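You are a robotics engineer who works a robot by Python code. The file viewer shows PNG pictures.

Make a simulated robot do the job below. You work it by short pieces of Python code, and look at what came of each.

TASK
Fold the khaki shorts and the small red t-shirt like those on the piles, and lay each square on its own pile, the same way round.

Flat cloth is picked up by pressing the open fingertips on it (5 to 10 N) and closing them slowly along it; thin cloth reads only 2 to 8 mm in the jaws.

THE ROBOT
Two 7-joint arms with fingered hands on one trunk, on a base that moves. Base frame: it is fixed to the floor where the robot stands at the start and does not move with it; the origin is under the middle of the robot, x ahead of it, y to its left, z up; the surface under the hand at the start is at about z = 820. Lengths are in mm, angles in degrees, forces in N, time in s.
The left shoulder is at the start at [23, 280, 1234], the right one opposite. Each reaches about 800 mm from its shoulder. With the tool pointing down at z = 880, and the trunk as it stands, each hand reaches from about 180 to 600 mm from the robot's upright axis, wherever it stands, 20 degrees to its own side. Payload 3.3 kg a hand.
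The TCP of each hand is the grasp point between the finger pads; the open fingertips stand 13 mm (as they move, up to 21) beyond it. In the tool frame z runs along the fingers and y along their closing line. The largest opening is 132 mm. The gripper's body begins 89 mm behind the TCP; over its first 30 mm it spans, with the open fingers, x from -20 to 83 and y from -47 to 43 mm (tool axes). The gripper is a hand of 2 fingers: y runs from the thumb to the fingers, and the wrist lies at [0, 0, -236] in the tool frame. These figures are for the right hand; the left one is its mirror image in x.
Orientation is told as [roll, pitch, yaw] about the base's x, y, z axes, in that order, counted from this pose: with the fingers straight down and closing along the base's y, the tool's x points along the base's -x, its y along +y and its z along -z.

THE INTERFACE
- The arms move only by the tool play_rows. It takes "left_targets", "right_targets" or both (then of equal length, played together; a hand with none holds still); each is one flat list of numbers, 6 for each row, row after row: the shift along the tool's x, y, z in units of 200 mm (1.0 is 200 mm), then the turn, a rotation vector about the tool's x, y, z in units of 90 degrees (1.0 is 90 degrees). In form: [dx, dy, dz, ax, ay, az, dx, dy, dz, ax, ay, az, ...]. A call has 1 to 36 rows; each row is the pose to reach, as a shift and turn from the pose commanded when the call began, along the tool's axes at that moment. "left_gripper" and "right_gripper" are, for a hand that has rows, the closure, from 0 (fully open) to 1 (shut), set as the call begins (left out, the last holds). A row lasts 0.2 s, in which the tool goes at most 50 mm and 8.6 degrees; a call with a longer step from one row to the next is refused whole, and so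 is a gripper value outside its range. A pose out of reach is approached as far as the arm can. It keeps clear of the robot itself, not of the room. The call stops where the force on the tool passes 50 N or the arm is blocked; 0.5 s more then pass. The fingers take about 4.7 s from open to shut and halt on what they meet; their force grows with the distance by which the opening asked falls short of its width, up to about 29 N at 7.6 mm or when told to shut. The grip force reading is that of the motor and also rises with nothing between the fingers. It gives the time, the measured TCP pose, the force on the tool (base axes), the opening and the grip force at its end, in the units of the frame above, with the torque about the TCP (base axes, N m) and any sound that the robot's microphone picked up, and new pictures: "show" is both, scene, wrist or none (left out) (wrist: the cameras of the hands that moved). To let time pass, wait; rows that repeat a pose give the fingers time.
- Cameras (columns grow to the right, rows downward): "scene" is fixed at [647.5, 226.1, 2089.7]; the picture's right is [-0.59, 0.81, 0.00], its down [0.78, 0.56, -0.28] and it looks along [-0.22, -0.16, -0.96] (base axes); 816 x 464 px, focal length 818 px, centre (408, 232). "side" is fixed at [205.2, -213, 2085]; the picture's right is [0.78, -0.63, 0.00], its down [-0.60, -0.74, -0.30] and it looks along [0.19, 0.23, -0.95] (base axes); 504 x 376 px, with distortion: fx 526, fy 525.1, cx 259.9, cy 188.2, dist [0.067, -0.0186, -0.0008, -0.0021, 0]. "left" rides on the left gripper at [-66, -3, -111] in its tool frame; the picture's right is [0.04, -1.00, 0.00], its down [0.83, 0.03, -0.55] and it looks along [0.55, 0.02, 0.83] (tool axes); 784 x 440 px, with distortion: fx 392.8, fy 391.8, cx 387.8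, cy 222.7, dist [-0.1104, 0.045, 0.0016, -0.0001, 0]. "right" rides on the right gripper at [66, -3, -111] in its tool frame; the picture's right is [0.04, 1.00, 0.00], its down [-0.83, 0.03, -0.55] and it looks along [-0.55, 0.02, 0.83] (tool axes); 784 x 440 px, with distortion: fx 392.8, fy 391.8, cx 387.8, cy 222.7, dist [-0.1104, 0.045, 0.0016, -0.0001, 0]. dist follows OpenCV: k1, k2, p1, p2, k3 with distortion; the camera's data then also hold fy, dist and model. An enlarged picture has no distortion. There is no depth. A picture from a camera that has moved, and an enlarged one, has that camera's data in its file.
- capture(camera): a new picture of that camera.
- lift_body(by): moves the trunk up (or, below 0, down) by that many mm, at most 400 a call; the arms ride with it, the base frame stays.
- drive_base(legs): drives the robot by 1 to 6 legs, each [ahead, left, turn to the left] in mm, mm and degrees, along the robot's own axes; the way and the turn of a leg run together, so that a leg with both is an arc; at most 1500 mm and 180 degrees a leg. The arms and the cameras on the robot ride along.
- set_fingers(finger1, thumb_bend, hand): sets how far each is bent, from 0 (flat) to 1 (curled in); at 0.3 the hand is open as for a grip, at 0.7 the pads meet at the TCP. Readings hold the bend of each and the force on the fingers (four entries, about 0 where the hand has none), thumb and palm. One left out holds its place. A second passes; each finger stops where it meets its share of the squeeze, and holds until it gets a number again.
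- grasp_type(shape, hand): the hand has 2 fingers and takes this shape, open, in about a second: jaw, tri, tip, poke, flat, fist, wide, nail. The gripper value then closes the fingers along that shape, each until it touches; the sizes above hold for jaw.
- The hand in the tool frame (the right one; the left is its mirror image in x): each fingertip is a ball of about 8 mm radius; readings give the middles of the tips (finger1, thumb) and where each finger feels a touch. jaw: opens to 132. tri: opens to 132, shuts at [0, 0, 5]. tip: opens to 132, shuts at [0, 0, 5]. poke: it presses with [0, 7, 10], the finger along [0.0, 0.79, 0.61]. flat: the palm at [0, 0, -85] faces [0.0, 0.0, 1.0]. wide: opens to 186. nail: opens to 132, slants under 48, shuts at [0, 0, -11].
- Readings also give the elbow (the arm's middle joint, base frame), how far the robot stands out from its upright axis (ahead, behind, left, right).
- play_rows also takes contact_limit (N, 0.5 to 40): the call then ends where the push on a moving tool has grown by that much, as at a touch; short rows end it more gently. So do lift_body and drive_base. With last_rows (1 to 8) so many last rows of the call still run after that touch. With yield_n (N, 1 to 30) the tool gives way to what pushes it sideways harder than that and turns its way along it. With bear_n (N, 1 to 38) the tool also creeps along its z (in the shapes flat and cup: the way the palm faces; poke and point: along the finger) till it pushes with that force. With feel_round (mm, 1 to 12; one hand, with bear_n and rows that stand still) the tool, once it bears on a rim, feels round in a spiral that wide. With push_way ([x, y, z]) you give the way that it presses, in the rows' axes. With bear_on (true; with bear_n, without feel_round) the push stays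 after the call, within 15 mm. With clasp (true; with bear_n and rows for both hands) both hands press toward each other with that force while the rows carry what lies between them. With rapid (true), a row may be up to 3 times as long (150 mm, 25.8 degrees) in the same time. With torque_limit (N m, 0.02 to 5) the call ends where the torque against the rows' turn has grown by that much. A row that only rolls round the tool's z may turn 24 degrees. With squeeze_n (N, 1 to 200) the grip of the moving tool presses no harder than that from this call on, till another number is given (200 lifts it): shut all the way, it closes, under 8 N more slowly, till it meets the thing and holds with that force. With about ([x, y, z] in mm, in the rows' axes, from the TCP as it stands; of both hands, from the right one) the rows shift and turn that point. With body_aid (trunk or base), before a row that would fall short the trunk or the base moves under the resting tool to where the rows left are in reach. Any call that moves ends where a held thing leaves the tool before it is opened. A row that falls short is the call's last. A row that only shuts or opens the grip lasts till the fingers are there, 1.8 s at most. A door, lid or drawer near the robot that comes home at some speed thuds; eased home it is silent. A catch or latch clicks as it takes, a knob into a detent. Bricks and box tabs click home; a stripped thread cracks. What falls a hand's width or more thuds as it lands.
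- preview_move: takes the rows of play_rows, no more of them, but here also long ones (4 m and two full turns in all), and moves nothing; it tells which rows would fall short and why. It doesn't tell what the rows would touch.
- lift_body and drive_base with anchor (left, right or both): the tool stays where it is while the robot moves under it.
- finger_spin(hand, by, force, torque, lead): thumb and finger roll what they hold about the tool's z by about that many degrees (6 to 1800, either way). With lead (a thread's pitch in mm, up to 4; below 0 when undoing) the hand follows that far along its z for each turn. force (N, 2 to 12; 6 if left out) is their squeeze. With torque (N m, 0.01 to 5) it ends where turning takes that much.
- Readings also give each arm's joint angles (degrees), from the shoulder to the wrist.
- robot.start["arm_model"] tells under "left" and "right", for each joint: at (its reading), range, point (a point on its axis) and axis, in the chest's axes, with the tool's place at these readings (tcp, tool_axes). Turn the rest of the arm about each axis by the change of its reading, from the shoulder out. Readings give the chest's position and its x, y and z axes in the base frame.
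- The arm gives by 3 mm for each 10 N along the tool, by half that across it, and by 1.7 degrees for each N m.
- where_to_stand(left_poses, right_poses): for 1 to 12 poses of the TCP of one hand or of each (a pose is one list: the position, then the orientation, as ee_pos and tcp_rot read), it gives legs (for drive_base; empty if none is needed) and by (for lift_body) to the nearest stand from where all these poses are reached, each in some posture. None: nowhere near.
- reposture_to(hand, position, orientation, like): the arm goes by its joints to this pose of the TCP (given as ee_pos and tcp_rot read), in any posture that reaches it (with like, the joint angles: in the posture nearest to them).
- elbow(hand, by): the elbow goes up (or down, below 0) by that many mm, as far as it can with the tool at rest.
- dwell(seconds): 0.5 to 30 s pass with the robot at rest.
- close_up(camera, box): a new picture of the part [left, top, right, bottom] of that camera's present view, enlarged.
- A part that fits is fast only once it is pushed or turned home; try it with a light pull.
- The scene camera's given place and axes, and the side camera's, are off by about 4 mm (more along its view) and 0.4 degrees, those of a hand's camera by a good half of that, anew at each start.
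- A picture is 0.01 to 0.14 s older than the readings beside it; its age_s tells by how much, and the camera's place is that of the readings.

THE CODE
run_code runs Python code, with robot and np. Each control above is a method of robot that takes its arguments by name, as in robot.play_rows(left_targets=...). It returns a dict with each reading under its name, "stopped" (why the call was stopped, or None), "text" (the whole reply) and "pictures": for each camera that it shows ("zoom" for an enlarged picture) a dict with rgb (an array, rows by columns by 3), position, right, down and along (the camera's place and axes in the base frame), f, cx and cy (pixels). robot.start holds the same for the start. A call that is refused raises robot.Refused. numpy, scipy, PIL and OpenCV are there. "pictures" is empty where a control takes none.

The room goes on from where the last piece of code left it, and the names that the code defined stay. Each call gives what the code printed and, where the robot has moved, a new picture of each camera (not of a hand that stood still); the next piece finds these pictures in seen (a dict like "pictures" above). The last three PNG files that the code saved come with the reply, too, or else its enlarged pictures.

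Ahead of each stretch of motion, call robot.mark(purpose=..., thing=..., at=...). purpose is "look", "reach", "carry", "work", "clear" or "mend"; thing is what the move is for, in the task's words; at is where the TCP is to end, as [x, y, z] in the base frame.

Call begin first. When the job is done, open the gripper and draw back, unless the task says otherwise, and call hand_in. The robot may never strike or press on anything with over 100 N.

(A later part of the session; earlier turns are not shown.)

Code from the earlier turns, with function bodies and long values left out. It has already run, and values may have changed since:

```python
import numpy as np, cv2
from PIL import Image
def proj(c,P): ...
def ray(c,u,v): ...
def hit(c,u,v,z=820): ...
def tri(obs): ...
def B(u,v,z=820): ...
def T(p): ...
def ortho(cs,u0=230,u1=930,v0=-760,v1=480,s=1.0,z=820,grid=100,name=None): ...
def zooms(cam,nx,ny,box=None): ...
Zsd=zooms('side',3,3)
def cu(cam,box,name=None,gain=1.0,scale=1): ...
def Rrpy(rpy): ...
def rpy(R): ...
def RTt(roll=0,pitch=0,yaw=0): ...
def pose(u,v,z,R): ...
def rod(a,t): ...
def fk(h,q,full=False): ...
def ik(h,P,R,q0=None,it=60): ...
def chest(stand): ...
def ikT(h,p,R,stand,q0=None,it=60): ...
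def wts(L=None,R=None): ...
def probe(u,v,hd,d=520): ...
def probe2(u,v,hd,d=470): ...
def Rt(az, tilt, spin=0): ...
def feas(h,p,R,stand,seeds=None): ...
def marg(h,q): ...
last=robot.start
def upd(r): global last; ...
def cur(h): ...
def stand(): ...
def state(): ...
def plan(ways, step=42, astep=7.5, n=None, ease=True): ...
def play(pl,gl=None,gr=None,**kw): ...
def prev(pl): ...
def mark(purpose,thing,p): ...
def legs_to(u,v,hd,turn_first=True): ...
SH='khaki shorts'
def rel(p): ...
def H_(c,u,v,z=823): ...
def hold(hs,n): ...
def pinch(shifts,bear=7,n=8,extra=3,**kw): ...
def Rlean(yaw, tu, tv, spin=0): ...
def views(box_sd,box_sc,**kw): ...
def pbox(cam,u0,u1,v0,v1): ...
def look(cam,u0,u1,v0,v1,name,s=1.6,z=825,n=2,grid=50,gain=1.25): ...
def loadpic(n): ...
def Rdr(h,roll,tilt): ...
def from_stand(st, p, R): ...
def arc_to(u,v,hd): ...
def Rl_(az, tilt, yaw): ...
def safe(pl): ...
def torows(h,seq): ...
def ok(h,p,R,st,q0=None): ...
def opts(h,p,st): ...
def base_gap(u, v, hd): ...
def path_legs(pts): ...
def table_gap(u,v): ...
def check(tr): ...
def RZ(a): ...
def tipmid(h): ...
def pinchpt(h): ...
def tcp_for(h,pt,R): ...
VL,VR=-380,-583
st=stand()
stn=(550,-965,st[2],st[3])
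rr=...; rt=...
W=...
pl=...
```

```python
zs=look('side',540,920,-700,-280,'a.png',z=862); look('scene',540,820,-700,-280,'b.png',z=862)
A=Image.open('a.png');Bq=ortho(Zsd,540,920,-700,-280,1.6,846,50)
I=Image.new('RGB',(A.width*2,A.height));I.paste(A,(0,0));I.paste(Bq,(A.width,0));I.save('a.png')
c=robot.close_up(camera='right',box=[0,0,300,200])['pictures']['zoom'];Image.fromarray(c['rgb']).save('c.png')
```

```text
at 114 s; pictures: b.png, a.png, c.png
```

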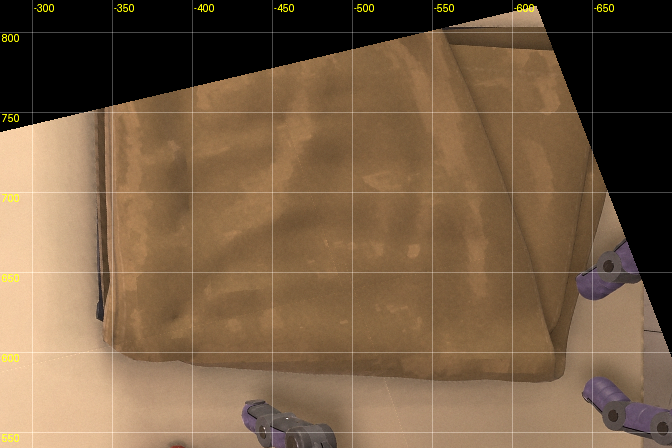

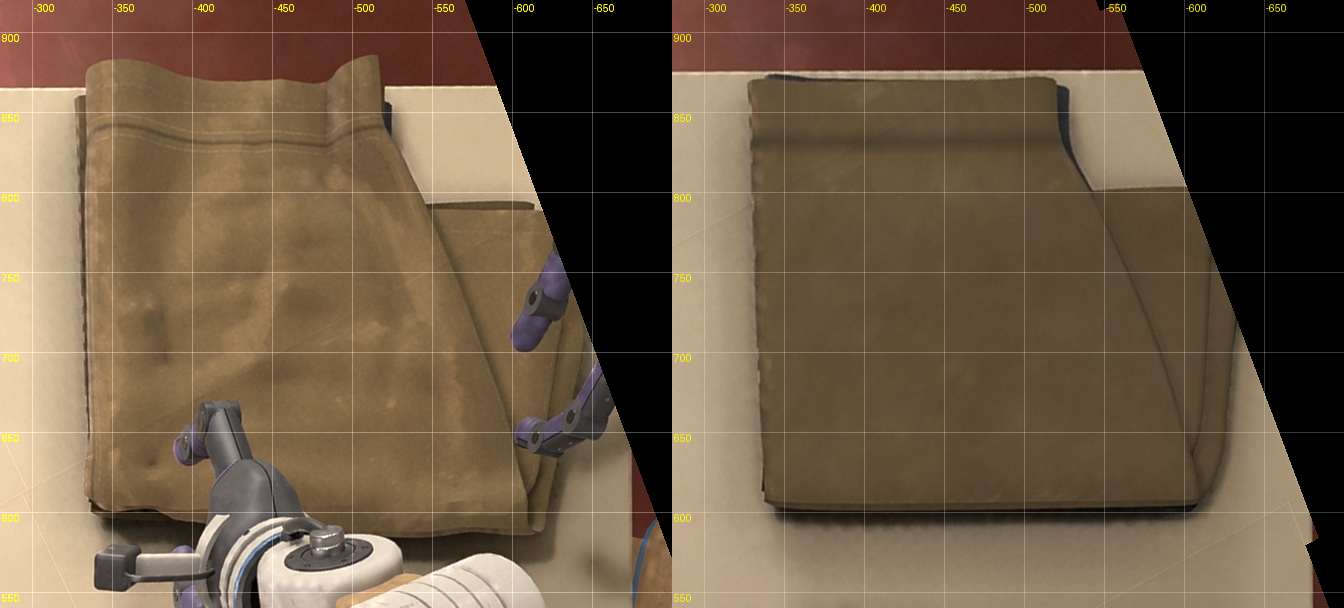

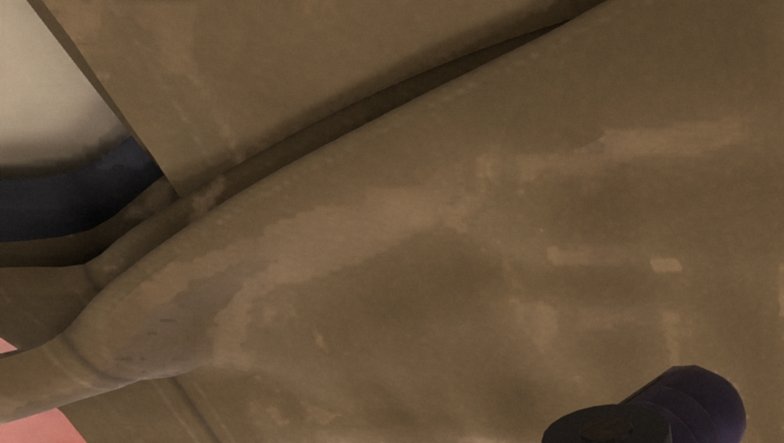

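```python
zl=cu('left',[500,150,640,260],'a.png',1.3,1.2)
zq=cu('side',[455,95,504,140],'b.png',1.4,1.5)
zr_=cu('right',[0,60,120,220],'c.png',1.5,1.2)
```

```text
at 114 s; pictures: a.png, b.png, c.png
```

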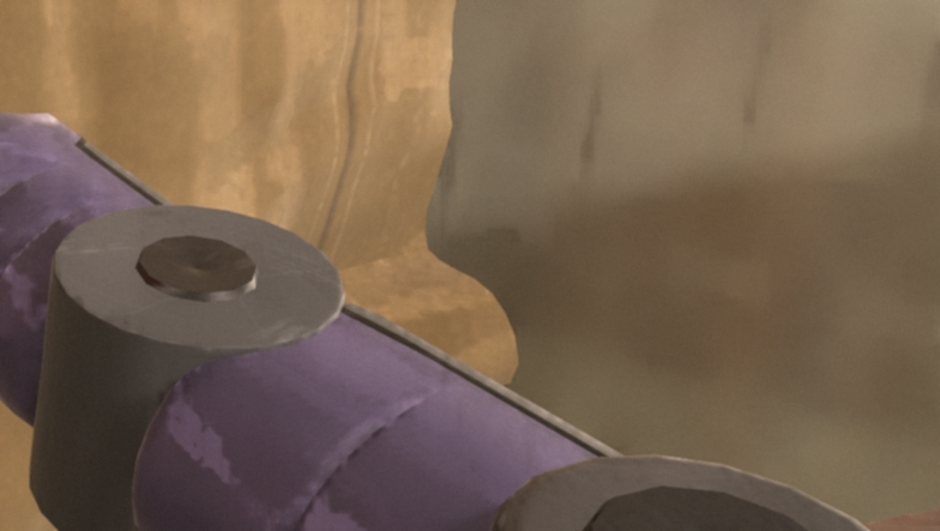

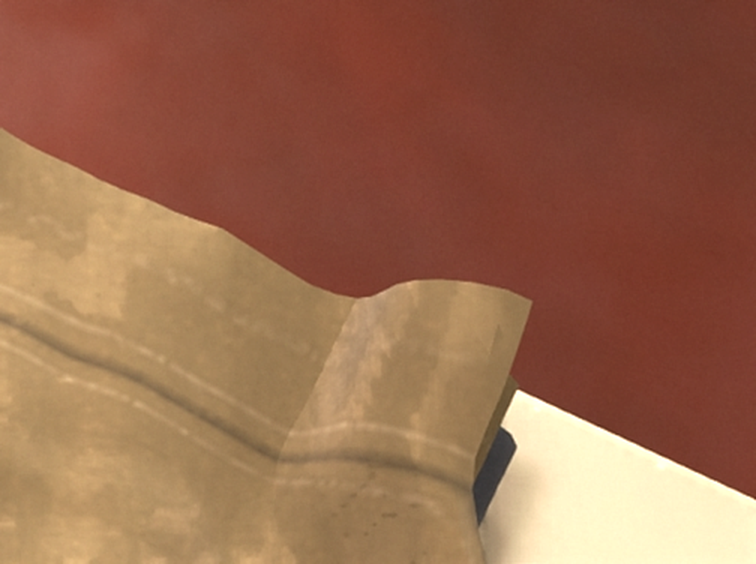

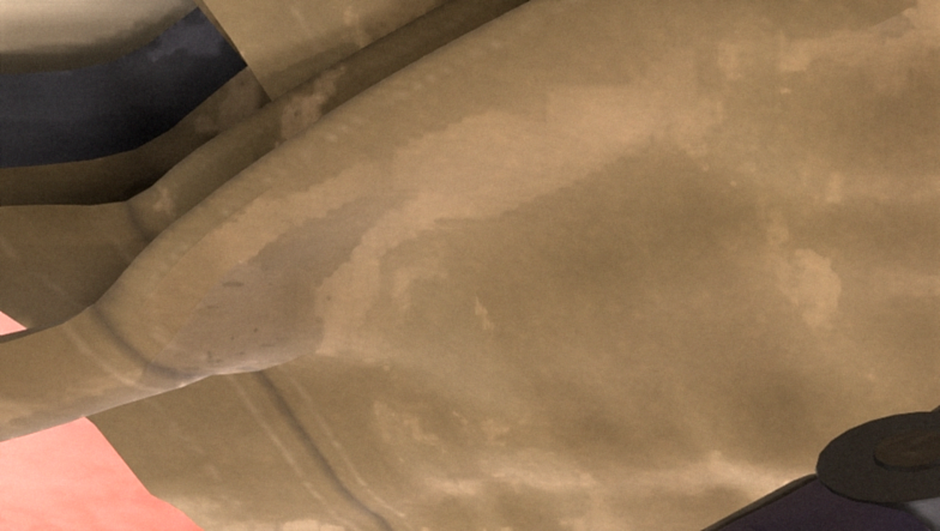

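```python
X,r=tri([(zq,532/1.5,300/1.5),(zl,511/1.2,384/1.2)]);print('corner',T(X).round(),r)
X,r=tri([(zq,357/1.5,298/1.5),(zl,429/1.2,250/1.2)]);print('valley',T(X).round(),r)
X,r=tri([(zq,472/1.5,489/1.5),(zr_,92/1.2,308/1.2)]);print('seam at edge',T(X).round(),r)
X,r=tri([(zq,222/1.5,229/1.5),(zr_,158/1.2,497/1.2),(zl,451/1.2,135/1.2)]);print('waist mid',T(X).round(),r)
```

```text
corner [ 862. -510.  898.] [array([1.6, 2.3]), array([ 1.6, -2.9])]
valley [ 861. -484.  875.] [array([1.8, 2.1]), array([ 1.4, -2.9])]
seam at edge [ 833. -518.  876.] [array([ 1.4, -1.6]), array([ 3.6, -0.5])]
waist mid [ 866. -457.  870.] [array([9.1, 2.7]), array([-2.9,  7.4]), array([-8.4, -7.3])]
at 114 s; pictures: none, as the robot has not moved
```

```python
z004=loadpic('004_zoom')
def boost(I,g=1.4): return Image.fromarray(np.clip(np.array(I)*g,0,255).astype(np.uint8))
boost(ortho([z004],310,560,-490,-230,4,835,50)).save('a.png')
zs1=cu('side',[298,208,412,302]); boost(ortho([zs1],310,560,-490,-230,4,835,50)).save('b.png')
zl=cu('left',[0,0,260,300],'c.png',1.2,1.4)
```

```text
at 114 s; pictures: a.png, b.png, c.png
```

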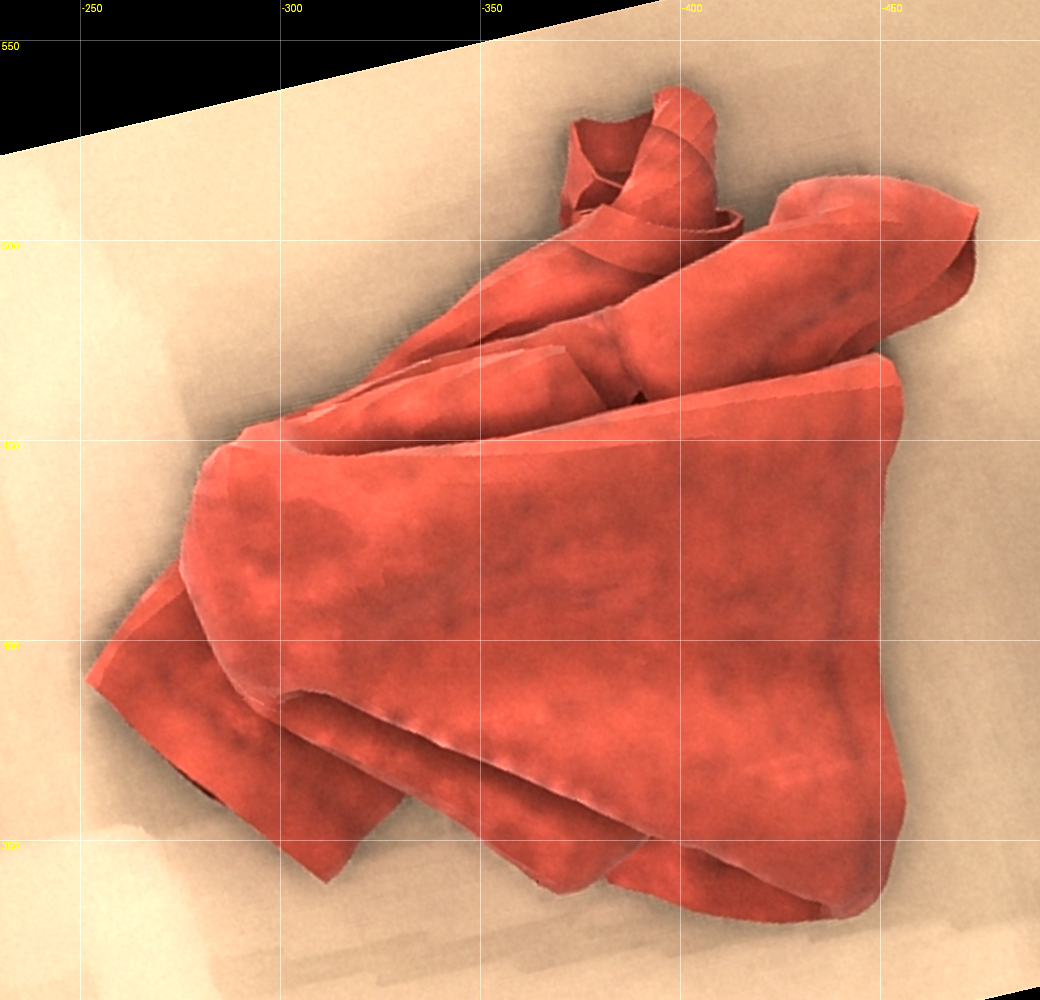

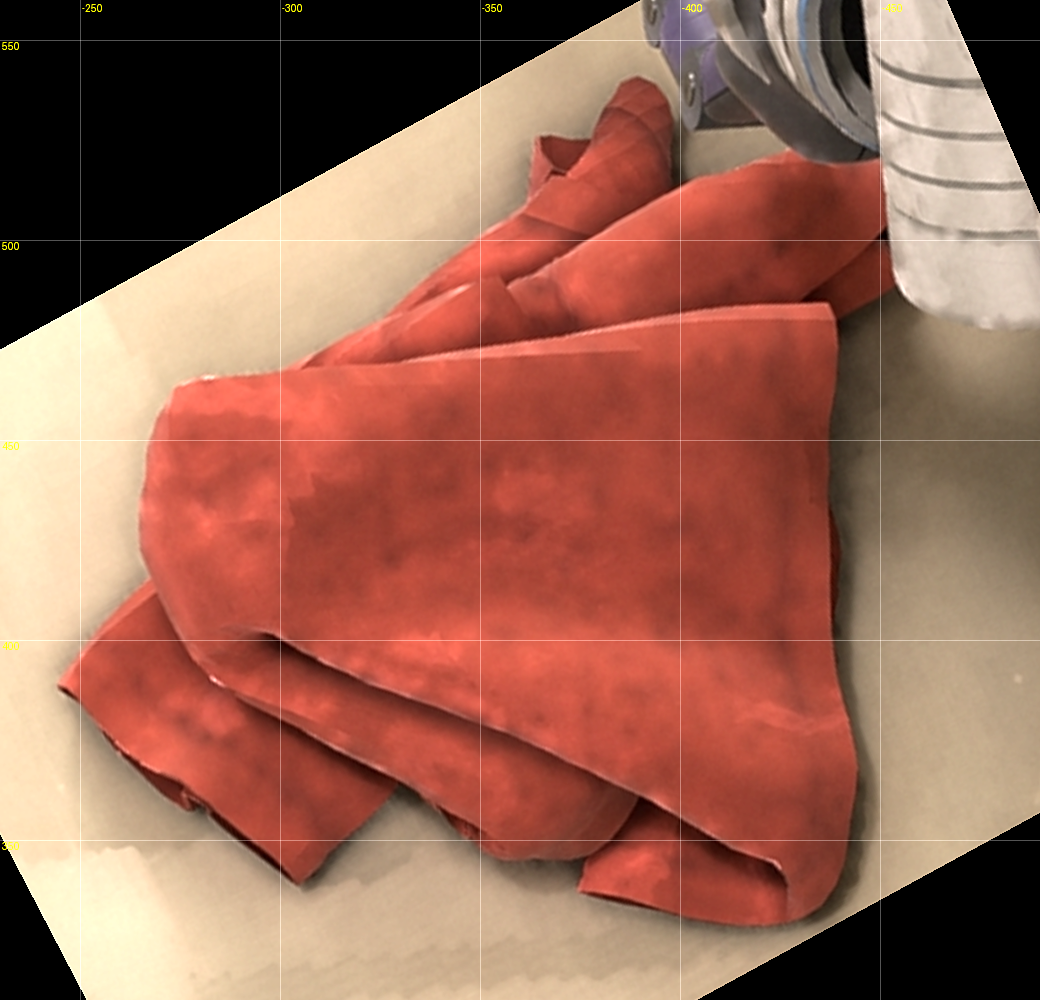

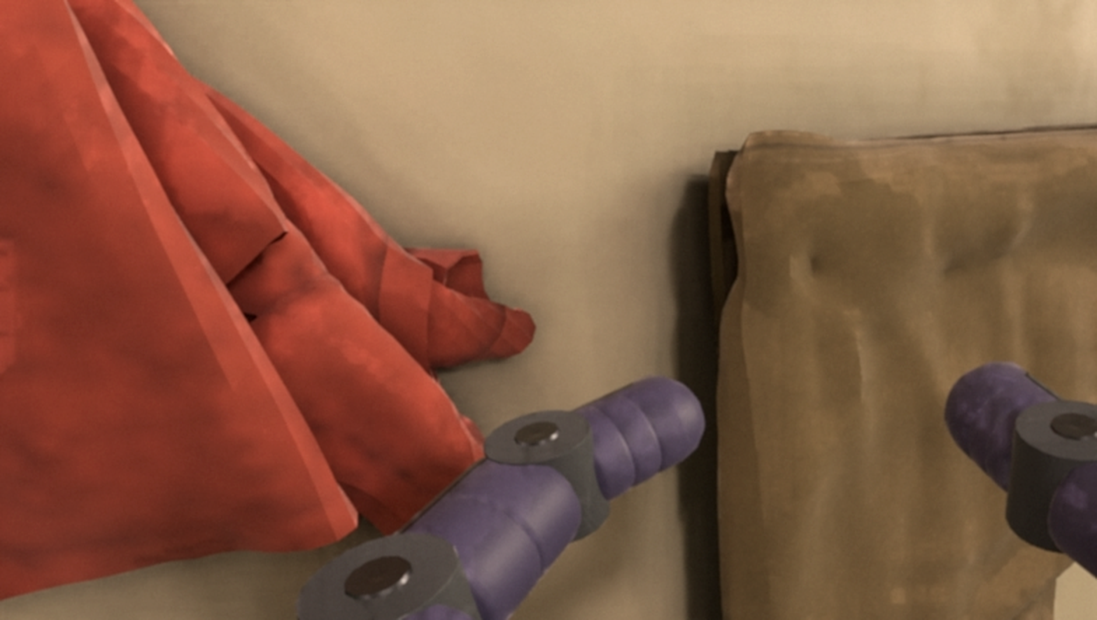

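```python
zr_=cu('right',[440,120,660,220],'a.png',1.6,1.5)
b=loadpic('146_left');boost(Image.fromarray(b['rgb'][0:220,310:600]).resize((290*4,220*4),Image.LANCZOS),1.2).save('b.png')
X,r=tri([(z004,236,279),(zl,357/1.4,520/1.4),(zs1,*proj(zs1,B(483,-438,835)))]);print('A',T(X).round(),r)
def o2(c,u,v,z=835): return (c,*proj(c,B(u,v,z)))
for n,p,q in [('A',(470,-453),(483,-438)),('B',(339,-382),(337,-375)),('cone',(333,-443),(331,-432)),('sleeve1 a',(390,-252),(388,-245)),('sleeve1 b',(340,-312),(339,-305)),('collar',(538,-401),(540,-390)),('fold',(473,-371),(490,-355))]:
    X,r=tri([o2(z004,*p),o2(zs1,*q)]);print(n,T(X).round(),r)
```

```text
A [ 476. -437.  864.] [array([8.9, 4.2]), array([-5.3,  7.5]), array([ 5.4, -0.7])]
A [ 475. -437.  870.] [array([ 8.4, -0.8]), array([7.5, 0.2])]
B [ 338. -378.  837.] [array([ 6.5, -0.6]), array([6.2, 0.4])]
cone [ 333. -436.  840.] [array([ 9.8, -0.9]), array([9.4, 0.6])]
sleeve1 a [ 389. -248.  837.] [array([ 6.6, -0.8]), array([6. , 0.4])]
sleeve1 b [ 340. -308.  839.] [array([ 6.2, -0.7]), array([5.8, 0.4])]
collar [ 538. -393.  847.] [array([ 8.9, -1. ]), array([7.7, 0.2])]
fold [ 479. -356.  877.] [array([ 7.9, -0.8]), array([7. , 0.3])]
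at 114 s; pictures: a.png, b.png
```

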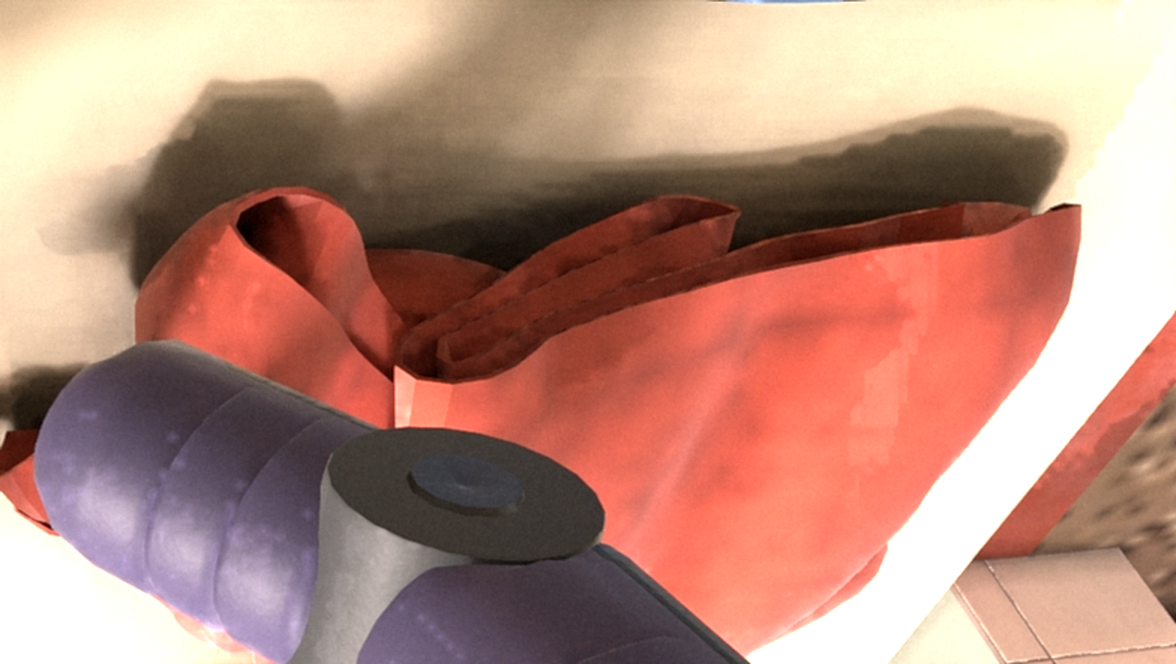

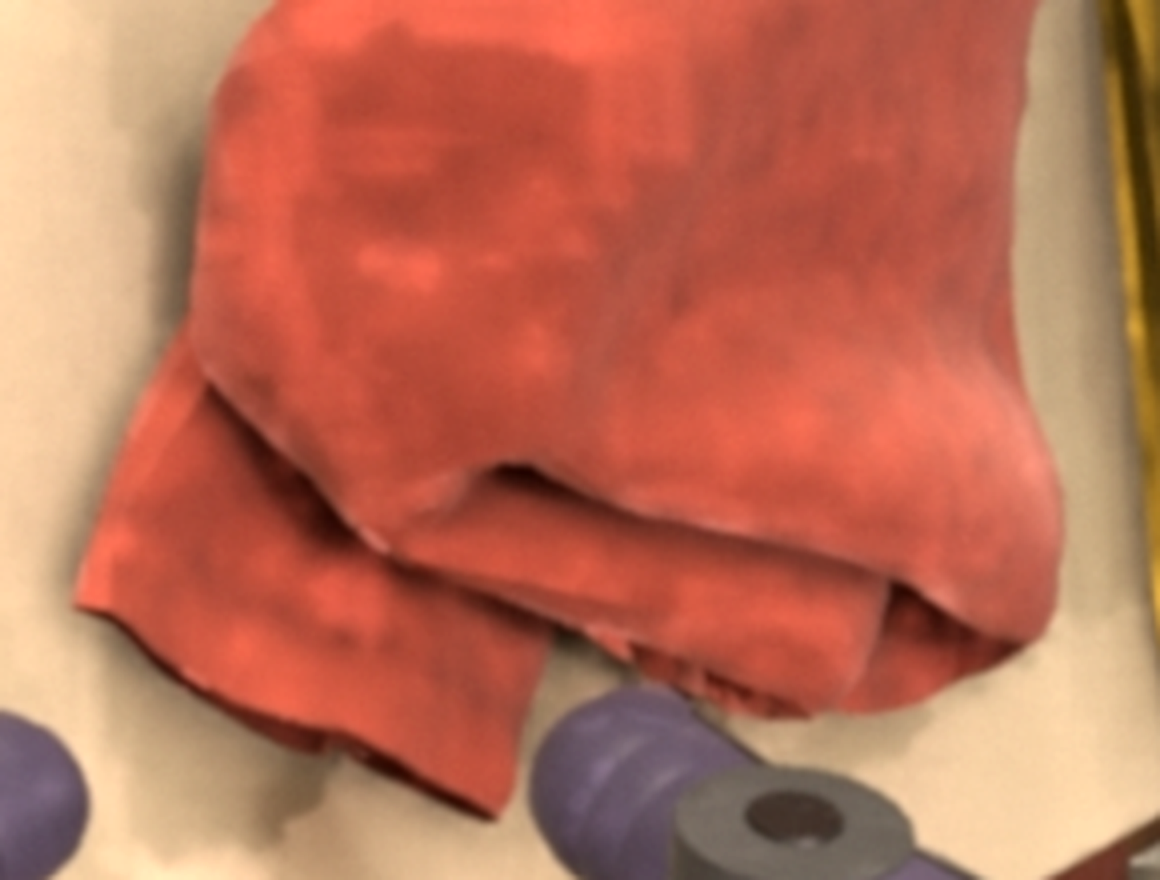

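```python
z_a=cu('scene',[165,255,275,322],'a.png',1.5,1.4)
z_b=cu('left',[130,90,260,190],'b.png',1.6,1.4)
z_c=cu('scene',[195,178,325,262],'c.png',1.5,1.4)
```

```text
at 114 s; pictures: a.png, b.png, c.png
```

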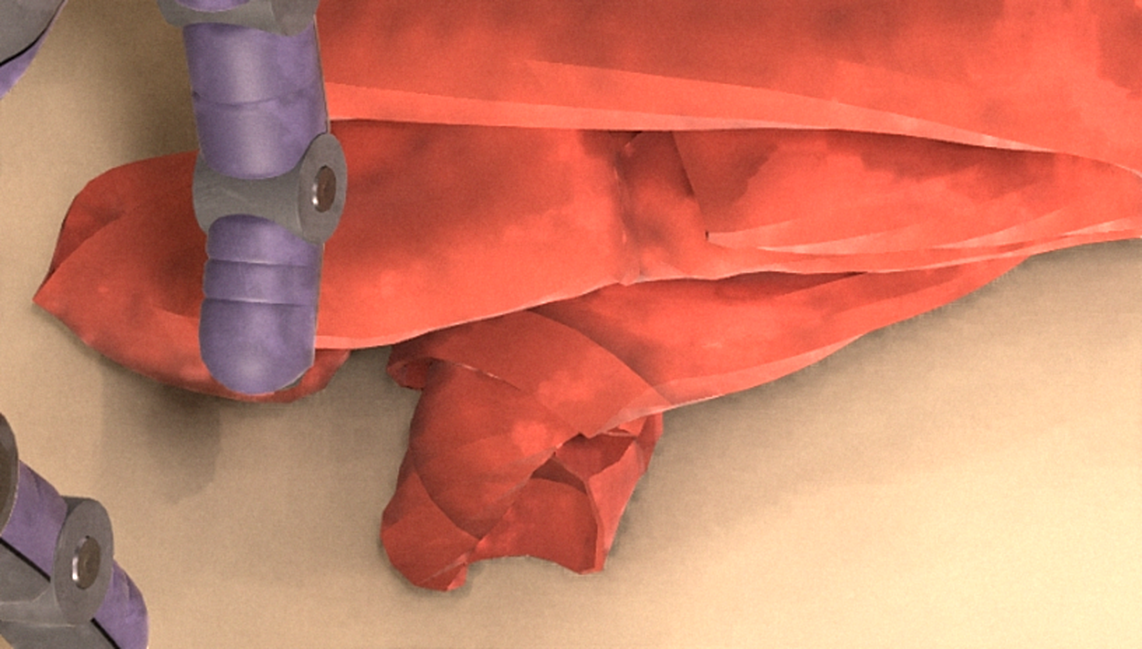

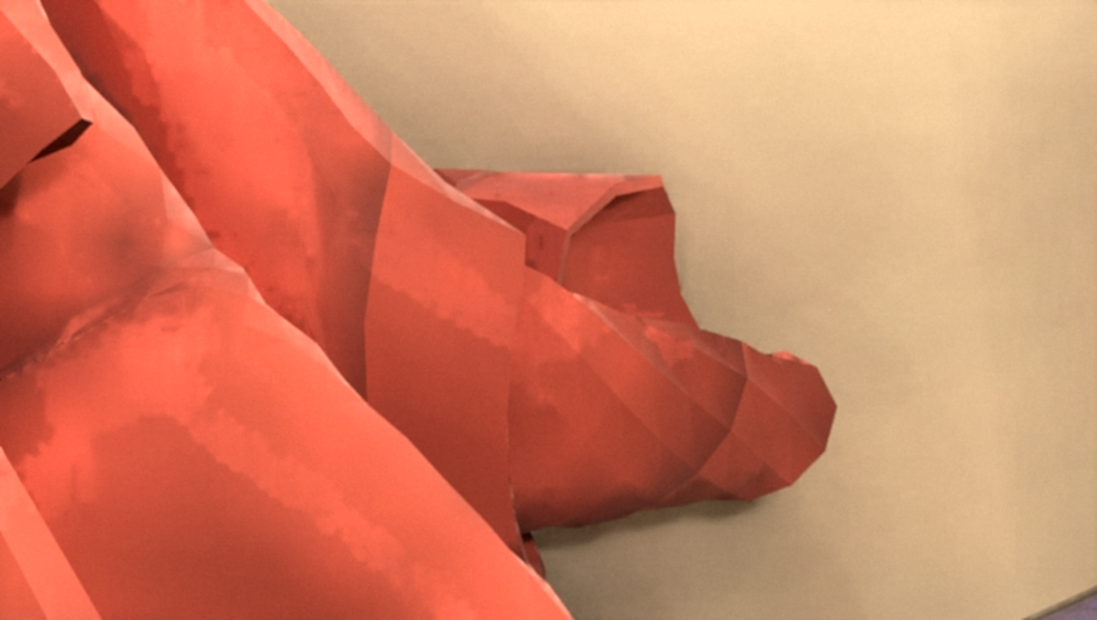

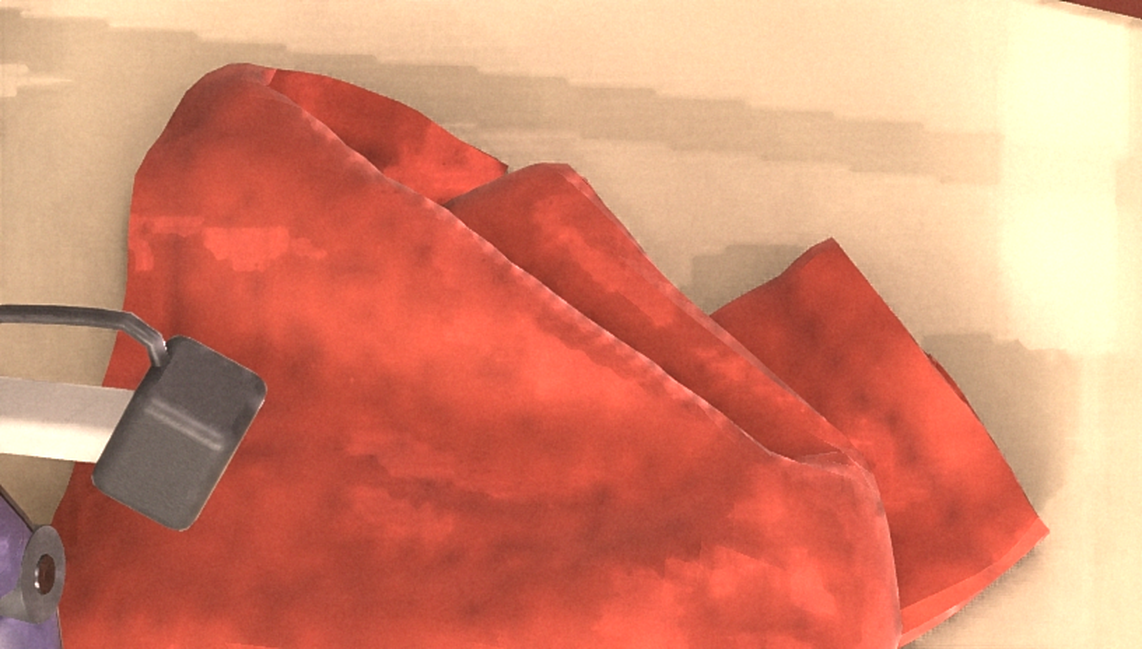

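```python
Rp=Rdr('right',5,15)
pl=plan({'right':[([846,-497,935],Rp),([846,-499,912],None)]},step=40)
if safe(pl):
    mark('mend',SH,[846,-510,872])
    play(pl,gr=0.92)
    play(plan({'right':[([846,-508,880],None),([846,-510,858],None)]},step=8,ease=False),contact_limit=4,show='wrist'); state()
```

```text
t 119.5 stop stopped in row 8 (right hand): the force on the tool changed by as much as was asked; the commanded pose now lies on the row's line, as far along as the tool got stand [ 577.8 -965.7   79.5   35.1]
  left [ 549.5 -388.3  995.2] z [ 0.56  0.2  -0.8 ] y [-0.82 -0.01 -0.57] F [-0.2 -0.   0.3] gap 43.6 grip 0.0 tips [[-0.1, 28.8, 4.6], [0.3, -29.6, 4.1]] q [ 104.   25. -125.   76.  -26.   19. -101.]
  right [ 845.4 -509.   872.5] z [ 0.09  0.26 -0.96] y [-1.   -0.   -0.09] F [-0.1  0.1  2.4] gap 10.2 grip 0.0 tips [[-0.2, 12.4, 5.2], [-0.3, -14.4, 5.8]] q [  93.   11. -122.   78.  -56.   -7.   56.]
at 119 s; pictures: scene, right, side
```

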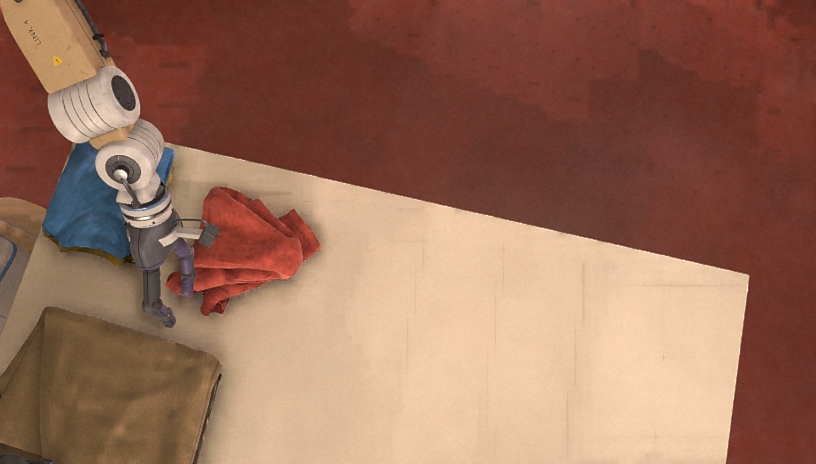

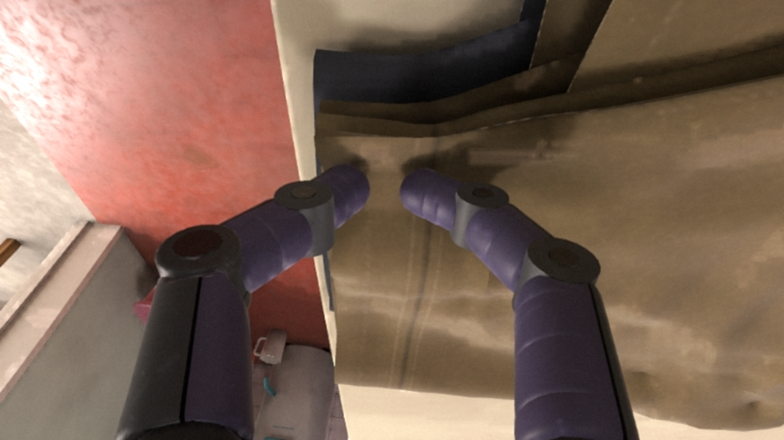

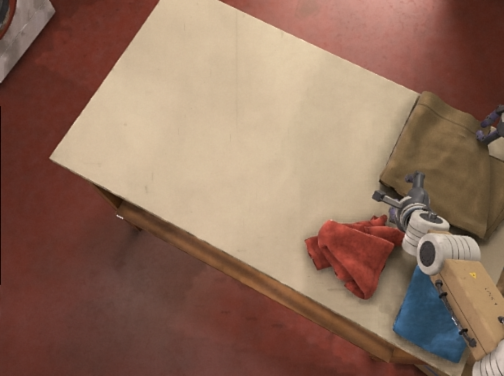

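```python
TS='small red t-shirt'
st3=(-105,-500,0)
L1=from_stand(st3,[300,-395,975],Rt(0,30)); R1=from_stand(st3,[340,-640,1000],Rt(0,12))
pl=plan({'left':[(cur('left')[0]+[0,-15,0],None),L1],'right':[(cur('right')[0]+[0,0,60],None),R1]})
legs,tr=path_legs([(330,-1075,70),(-60,-760,0),st3]);check(tr)
if safe(pl):
    mark('clear',SH,R1[0]); play(pl,gl=0.8,gr=0.75,show='wrist'); state()
    look('side',540,920,-700,-280,'a.png',z=866)
```

```text
[ 572. -969.   79.] 41 269
[ 524. -994.   77.] 29 294
[  475. -1017.    75.] 32 317
[  425. -1039.    74.] 47 339
[  375. -1059.    72.] 64 359
[  317. -1074.    68.] 80 374
[  213. -1051.    54.] 68 356
[  118. -1003.    40.] 61 340
[  37. -933.   26.] 59 332
[ -25. -846.   12.] 62 332
[ -61. -754.    0.] 70 338
[ -70. -702.    0.] 79 343
[ -79. -650.    0.] 88 352
[ -88. -598.    0.] 97 361
[ -97. -546.    0.] 107 370
t 122.0 stop None stand [ 577.8 -965.7   79.5   35.4]
  left [ 547.9 -548.1  975. ] z [ 0.09  0.49 -0.87] y [-0.98  0.18 -0.  ] F [ 0.1 -0.3  0.2] gap 25.1 grip 0.1 tips [[-0.1, 20.5, 5.2], [0.2, -22.2, 5.2]] q [ 114.   -1. -123.  118.  -64.  -21.  -63.]
  right [ 797.2 -553.7  999.8] z [ 0.04  0.2  -0.98] y [-0.98  0.18  0.  ] F [-0.1  0.   0.1] gap 33.7 grip 0.1 tips [[0.3, 24.6, 5.4], [0.3, -24.8, 5.3]] q [ 110.   13. -112.   96.  -69.    5.   82.]
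at 122 s; pictures: scene, right, left, side, a.png
```

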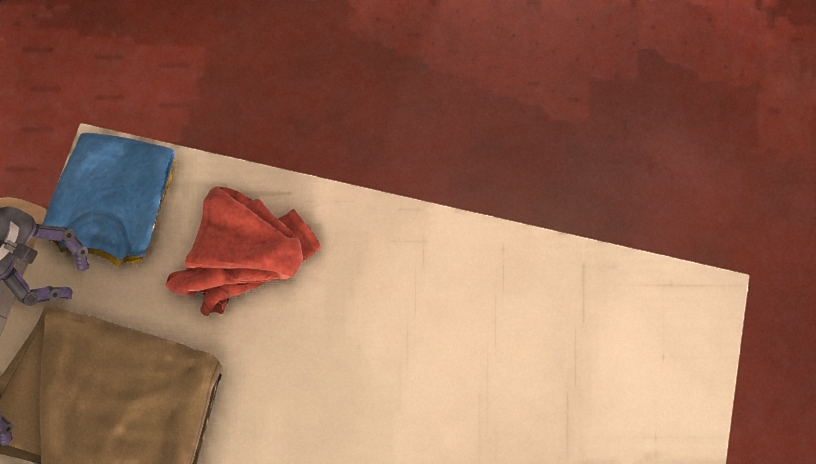

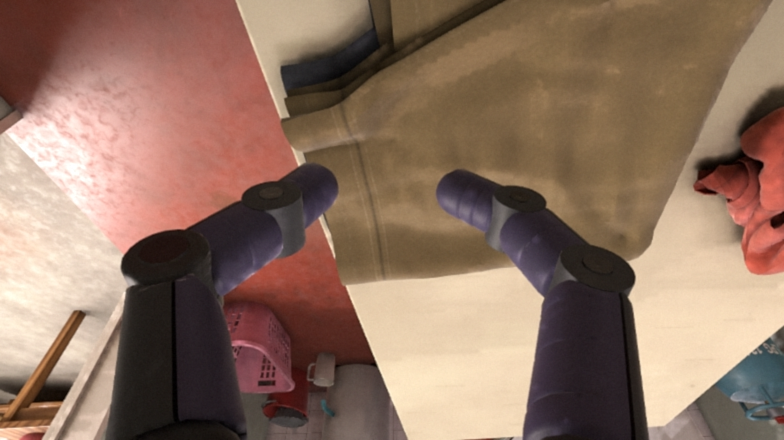

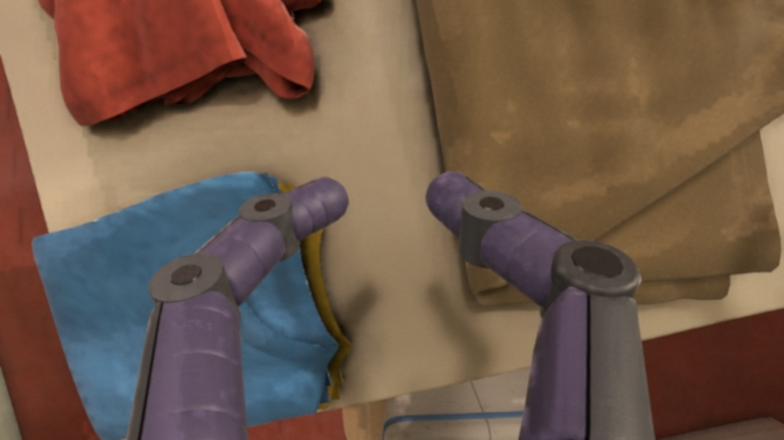

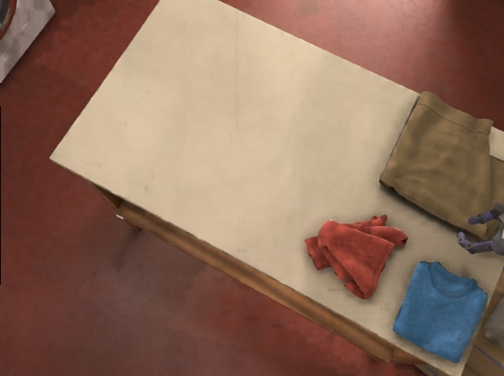

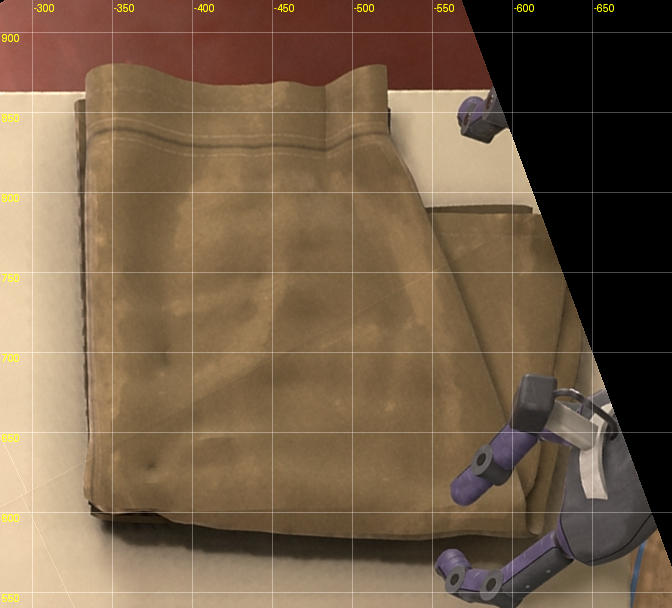

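```python
z_h=cu('left',[30,0,340,150],'a.png',1.5,1.5)
REF2=dict(seen)
mark('reach',TS,[338,-400,834])
upd(robot.drive_base(legs=legs)); state()
```

```text
t 129.0 stop None stand [-1.065e+02 -5.003e+02  1.000e-01  3.540e+01]
  left [ 295.8 -392.2  975. ] z [ 0.5   0.   -0.87] y [-0.  1. -0.] F [-0.1 -0.1  0.1] gap 25.1 grip 0.0 tips [[-0.1, 20.5, 5.2], [0.2, -22.2, 5.2]] q [ 114.   -1. -123.  119.  -64.  -21.  -63.]
  right [ 337.5 -637.8 1000. ] z [ 0.2   0.   -0.98] y [-0.  1.  0.] F [-0.2 -0.1  0.1] gap 33.7 grip 0.0 tips [[0.3, 24.6, 5.4], [0.3, -24.8, 5.3]] q [ 110.   13. -112.   95.  -69.    5.   82.]
at 129 s; pictures: scene, right, left, side, a.png
```

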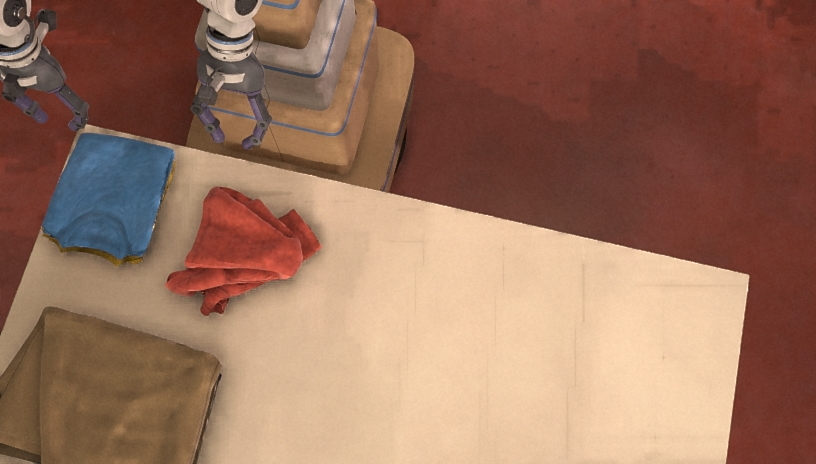

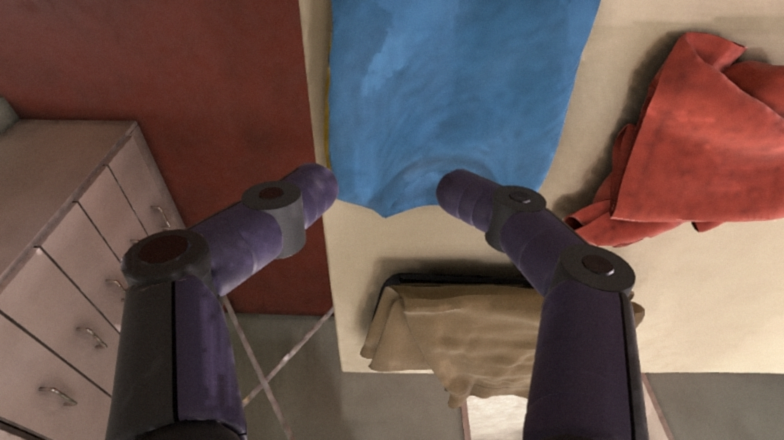

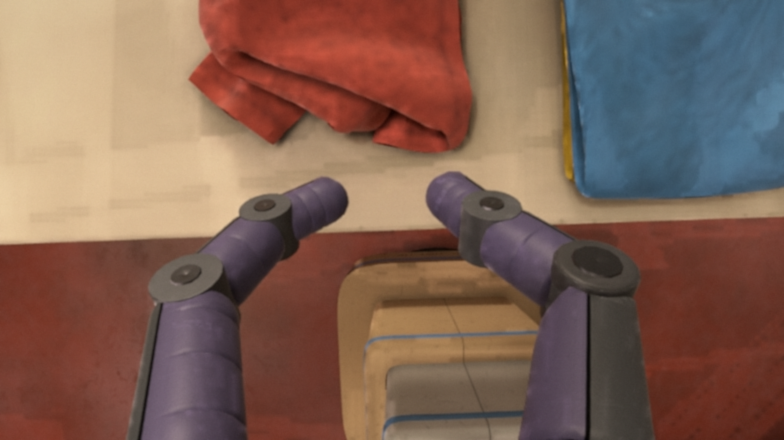

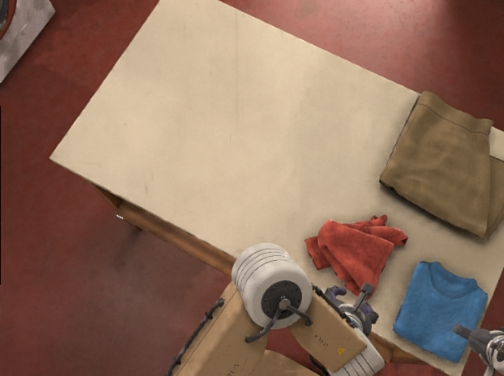

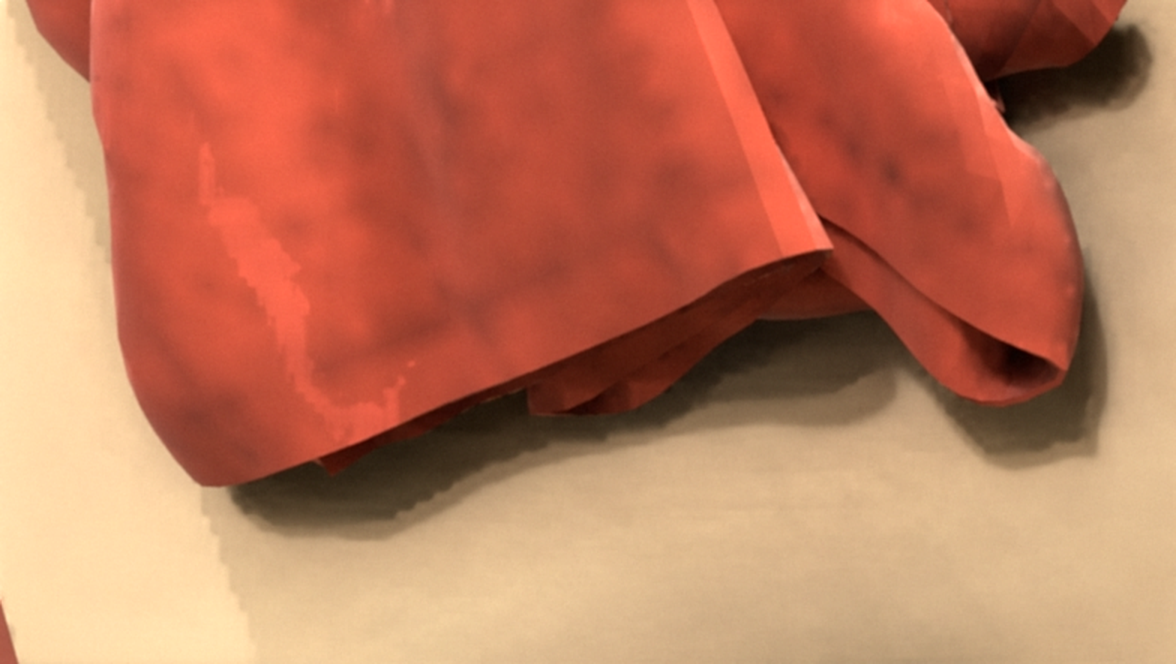

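```python
zB=cu('left',[330,70,490,165],'a.png',1.5,1.5)
zB2=cu('right',[600,15,784,135],'b.png',1.6,1.5)
```

```text
at 129 s; pictures: a.png, b.png
```

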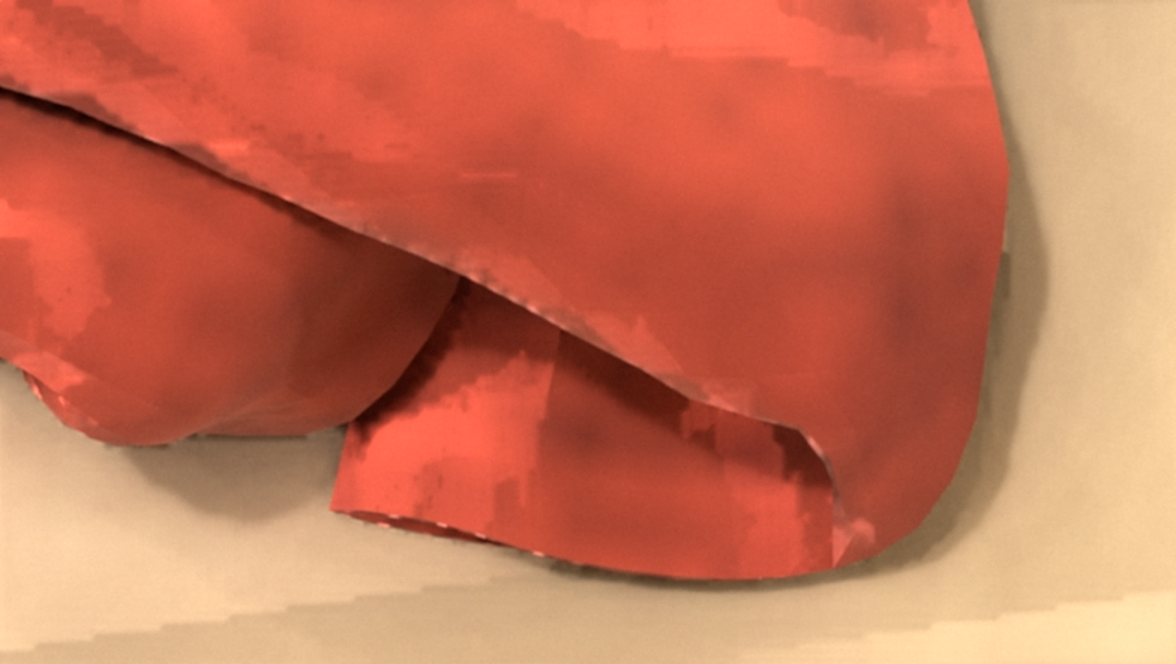

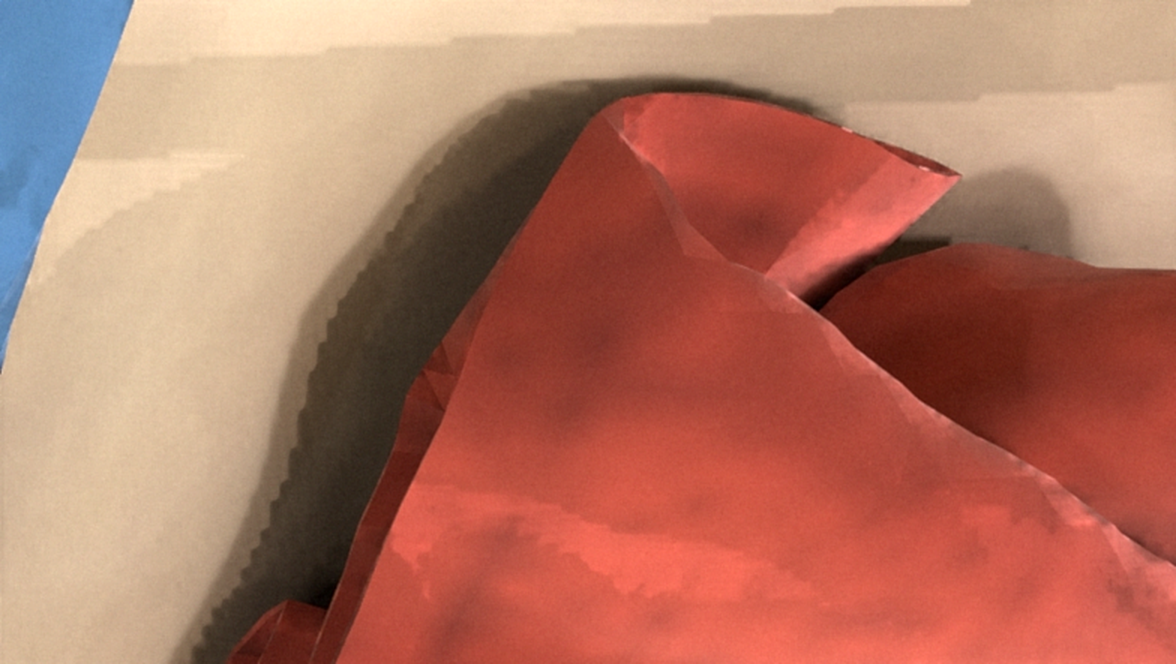

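```python
for n,p,q in [('B',(331,510),(961,176)),('cusp',(836,566),(607,112)),('ridge knee',(693,400),(725,262)),('ridge knee2',(797,430),(688,255))]:
    X,r=tri([(zB,p[0]/1.5,p[1]/1.5),(zB2,q[0]/1.5,q[1]/1.5)]);print(n,T(X).round(1),r)
for p in [(545,555),(700,580),(350,420),(465,277),(560,330)]: print(p,H_(zB,p[0]/1.5,p[1]/1.5,825),H_(zB,p[0]/1.5,p[1]/1.5,845))
X,r=tri([(z_h,529/1.5,414/1.5),(zB2,288/1.5,601/1.5)]);print("A'",T(X).round(1),r)
X,r=tri([(z_h,529/1.5,414/1.5),(zr_,740/1.5,211/1.5)]);print("A'",T(X).round(1),r)
```

```text
B [ 338.4 -378.7  816.6] [array([-1.1,  8.5]), array([-5.6,  7.2])]
cusp [ 331.2 -432.7  819. ] [array([-0.5,  3.1]), array([-1.8,  2.8])]
ridge knee [ 345.5 -416.5  832.7] [array([-1.8, 11.4]), array([-6.1,  9.1])]
ridge knee2 [ 342.1 -426.4  838.2] [array([-1.,  6.]), array([-3.2,  4.8])]
(545, 555) [ 333.1 -401.6  825. ] [ 330.7 -401.   845. ]
(700, 580) [ 330.  -417.7  825. ] [ 327.8 -416.   845. ]
(350, 420) [ 347.8 -381.6  825. ] [ 344.3 -382.5  845. ]
(465, 277) [ 362.1 -394.1  825. ] [ 357.5 -394.1  845. ]
(560, 330) [ 356.3 -403.8  825. ] [ 352.2 -403.1  845. ]
A' [ 400.5 -440.6  823. ] [array([1.3, 1.5]), array([2.6, 0.1])]
A' [ 398.3 -439.6  820.8] [array([-1.9,  1.8]), array([-3. ,  0.9])]
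at 129 s; pictures: none, as the robot has not moved
```

```python
RB=Rt(-7,33)
pl=plan({'left':[([316,-398,870],RB),([333,-400,839],None)]},step=30)
if safe(pl):
    play(pl); play(hold(['left'],5),bear_n=6,show='wrist')
state()
```

```text
t 131.7 stop None stand [-1.064e+02 -5.004e+02  1.000e-01  3.540e+01]
  left [ 336.2 -401.1  835.4] z [ 0.54 -0.07 -0.84] y [ 0.12  0.99 -0.  ] F [-0.8 -0.2  3.9] gap 25.1 grip 0.1 tips [[-0.1, 20.5, 5.2], [0.2, -22.2, 5.2]] q [  86.    4. -127.   95.  -48.  -41. -100.]
  right [ 337.5 -638.5 1000. ] z [ 0.2   0.   -0.98] y [-0.  1.  0.] F [-0.1 -0.3  0.1] gap 33.7 grip 0.1 tips [[0.3, 24.6, 5.4], [0.3, -24.8, 5.3]] q [ 110.   13. -112.   95.  -69.    5.   82.]
at 132 s; pictures: scene, left, side
```

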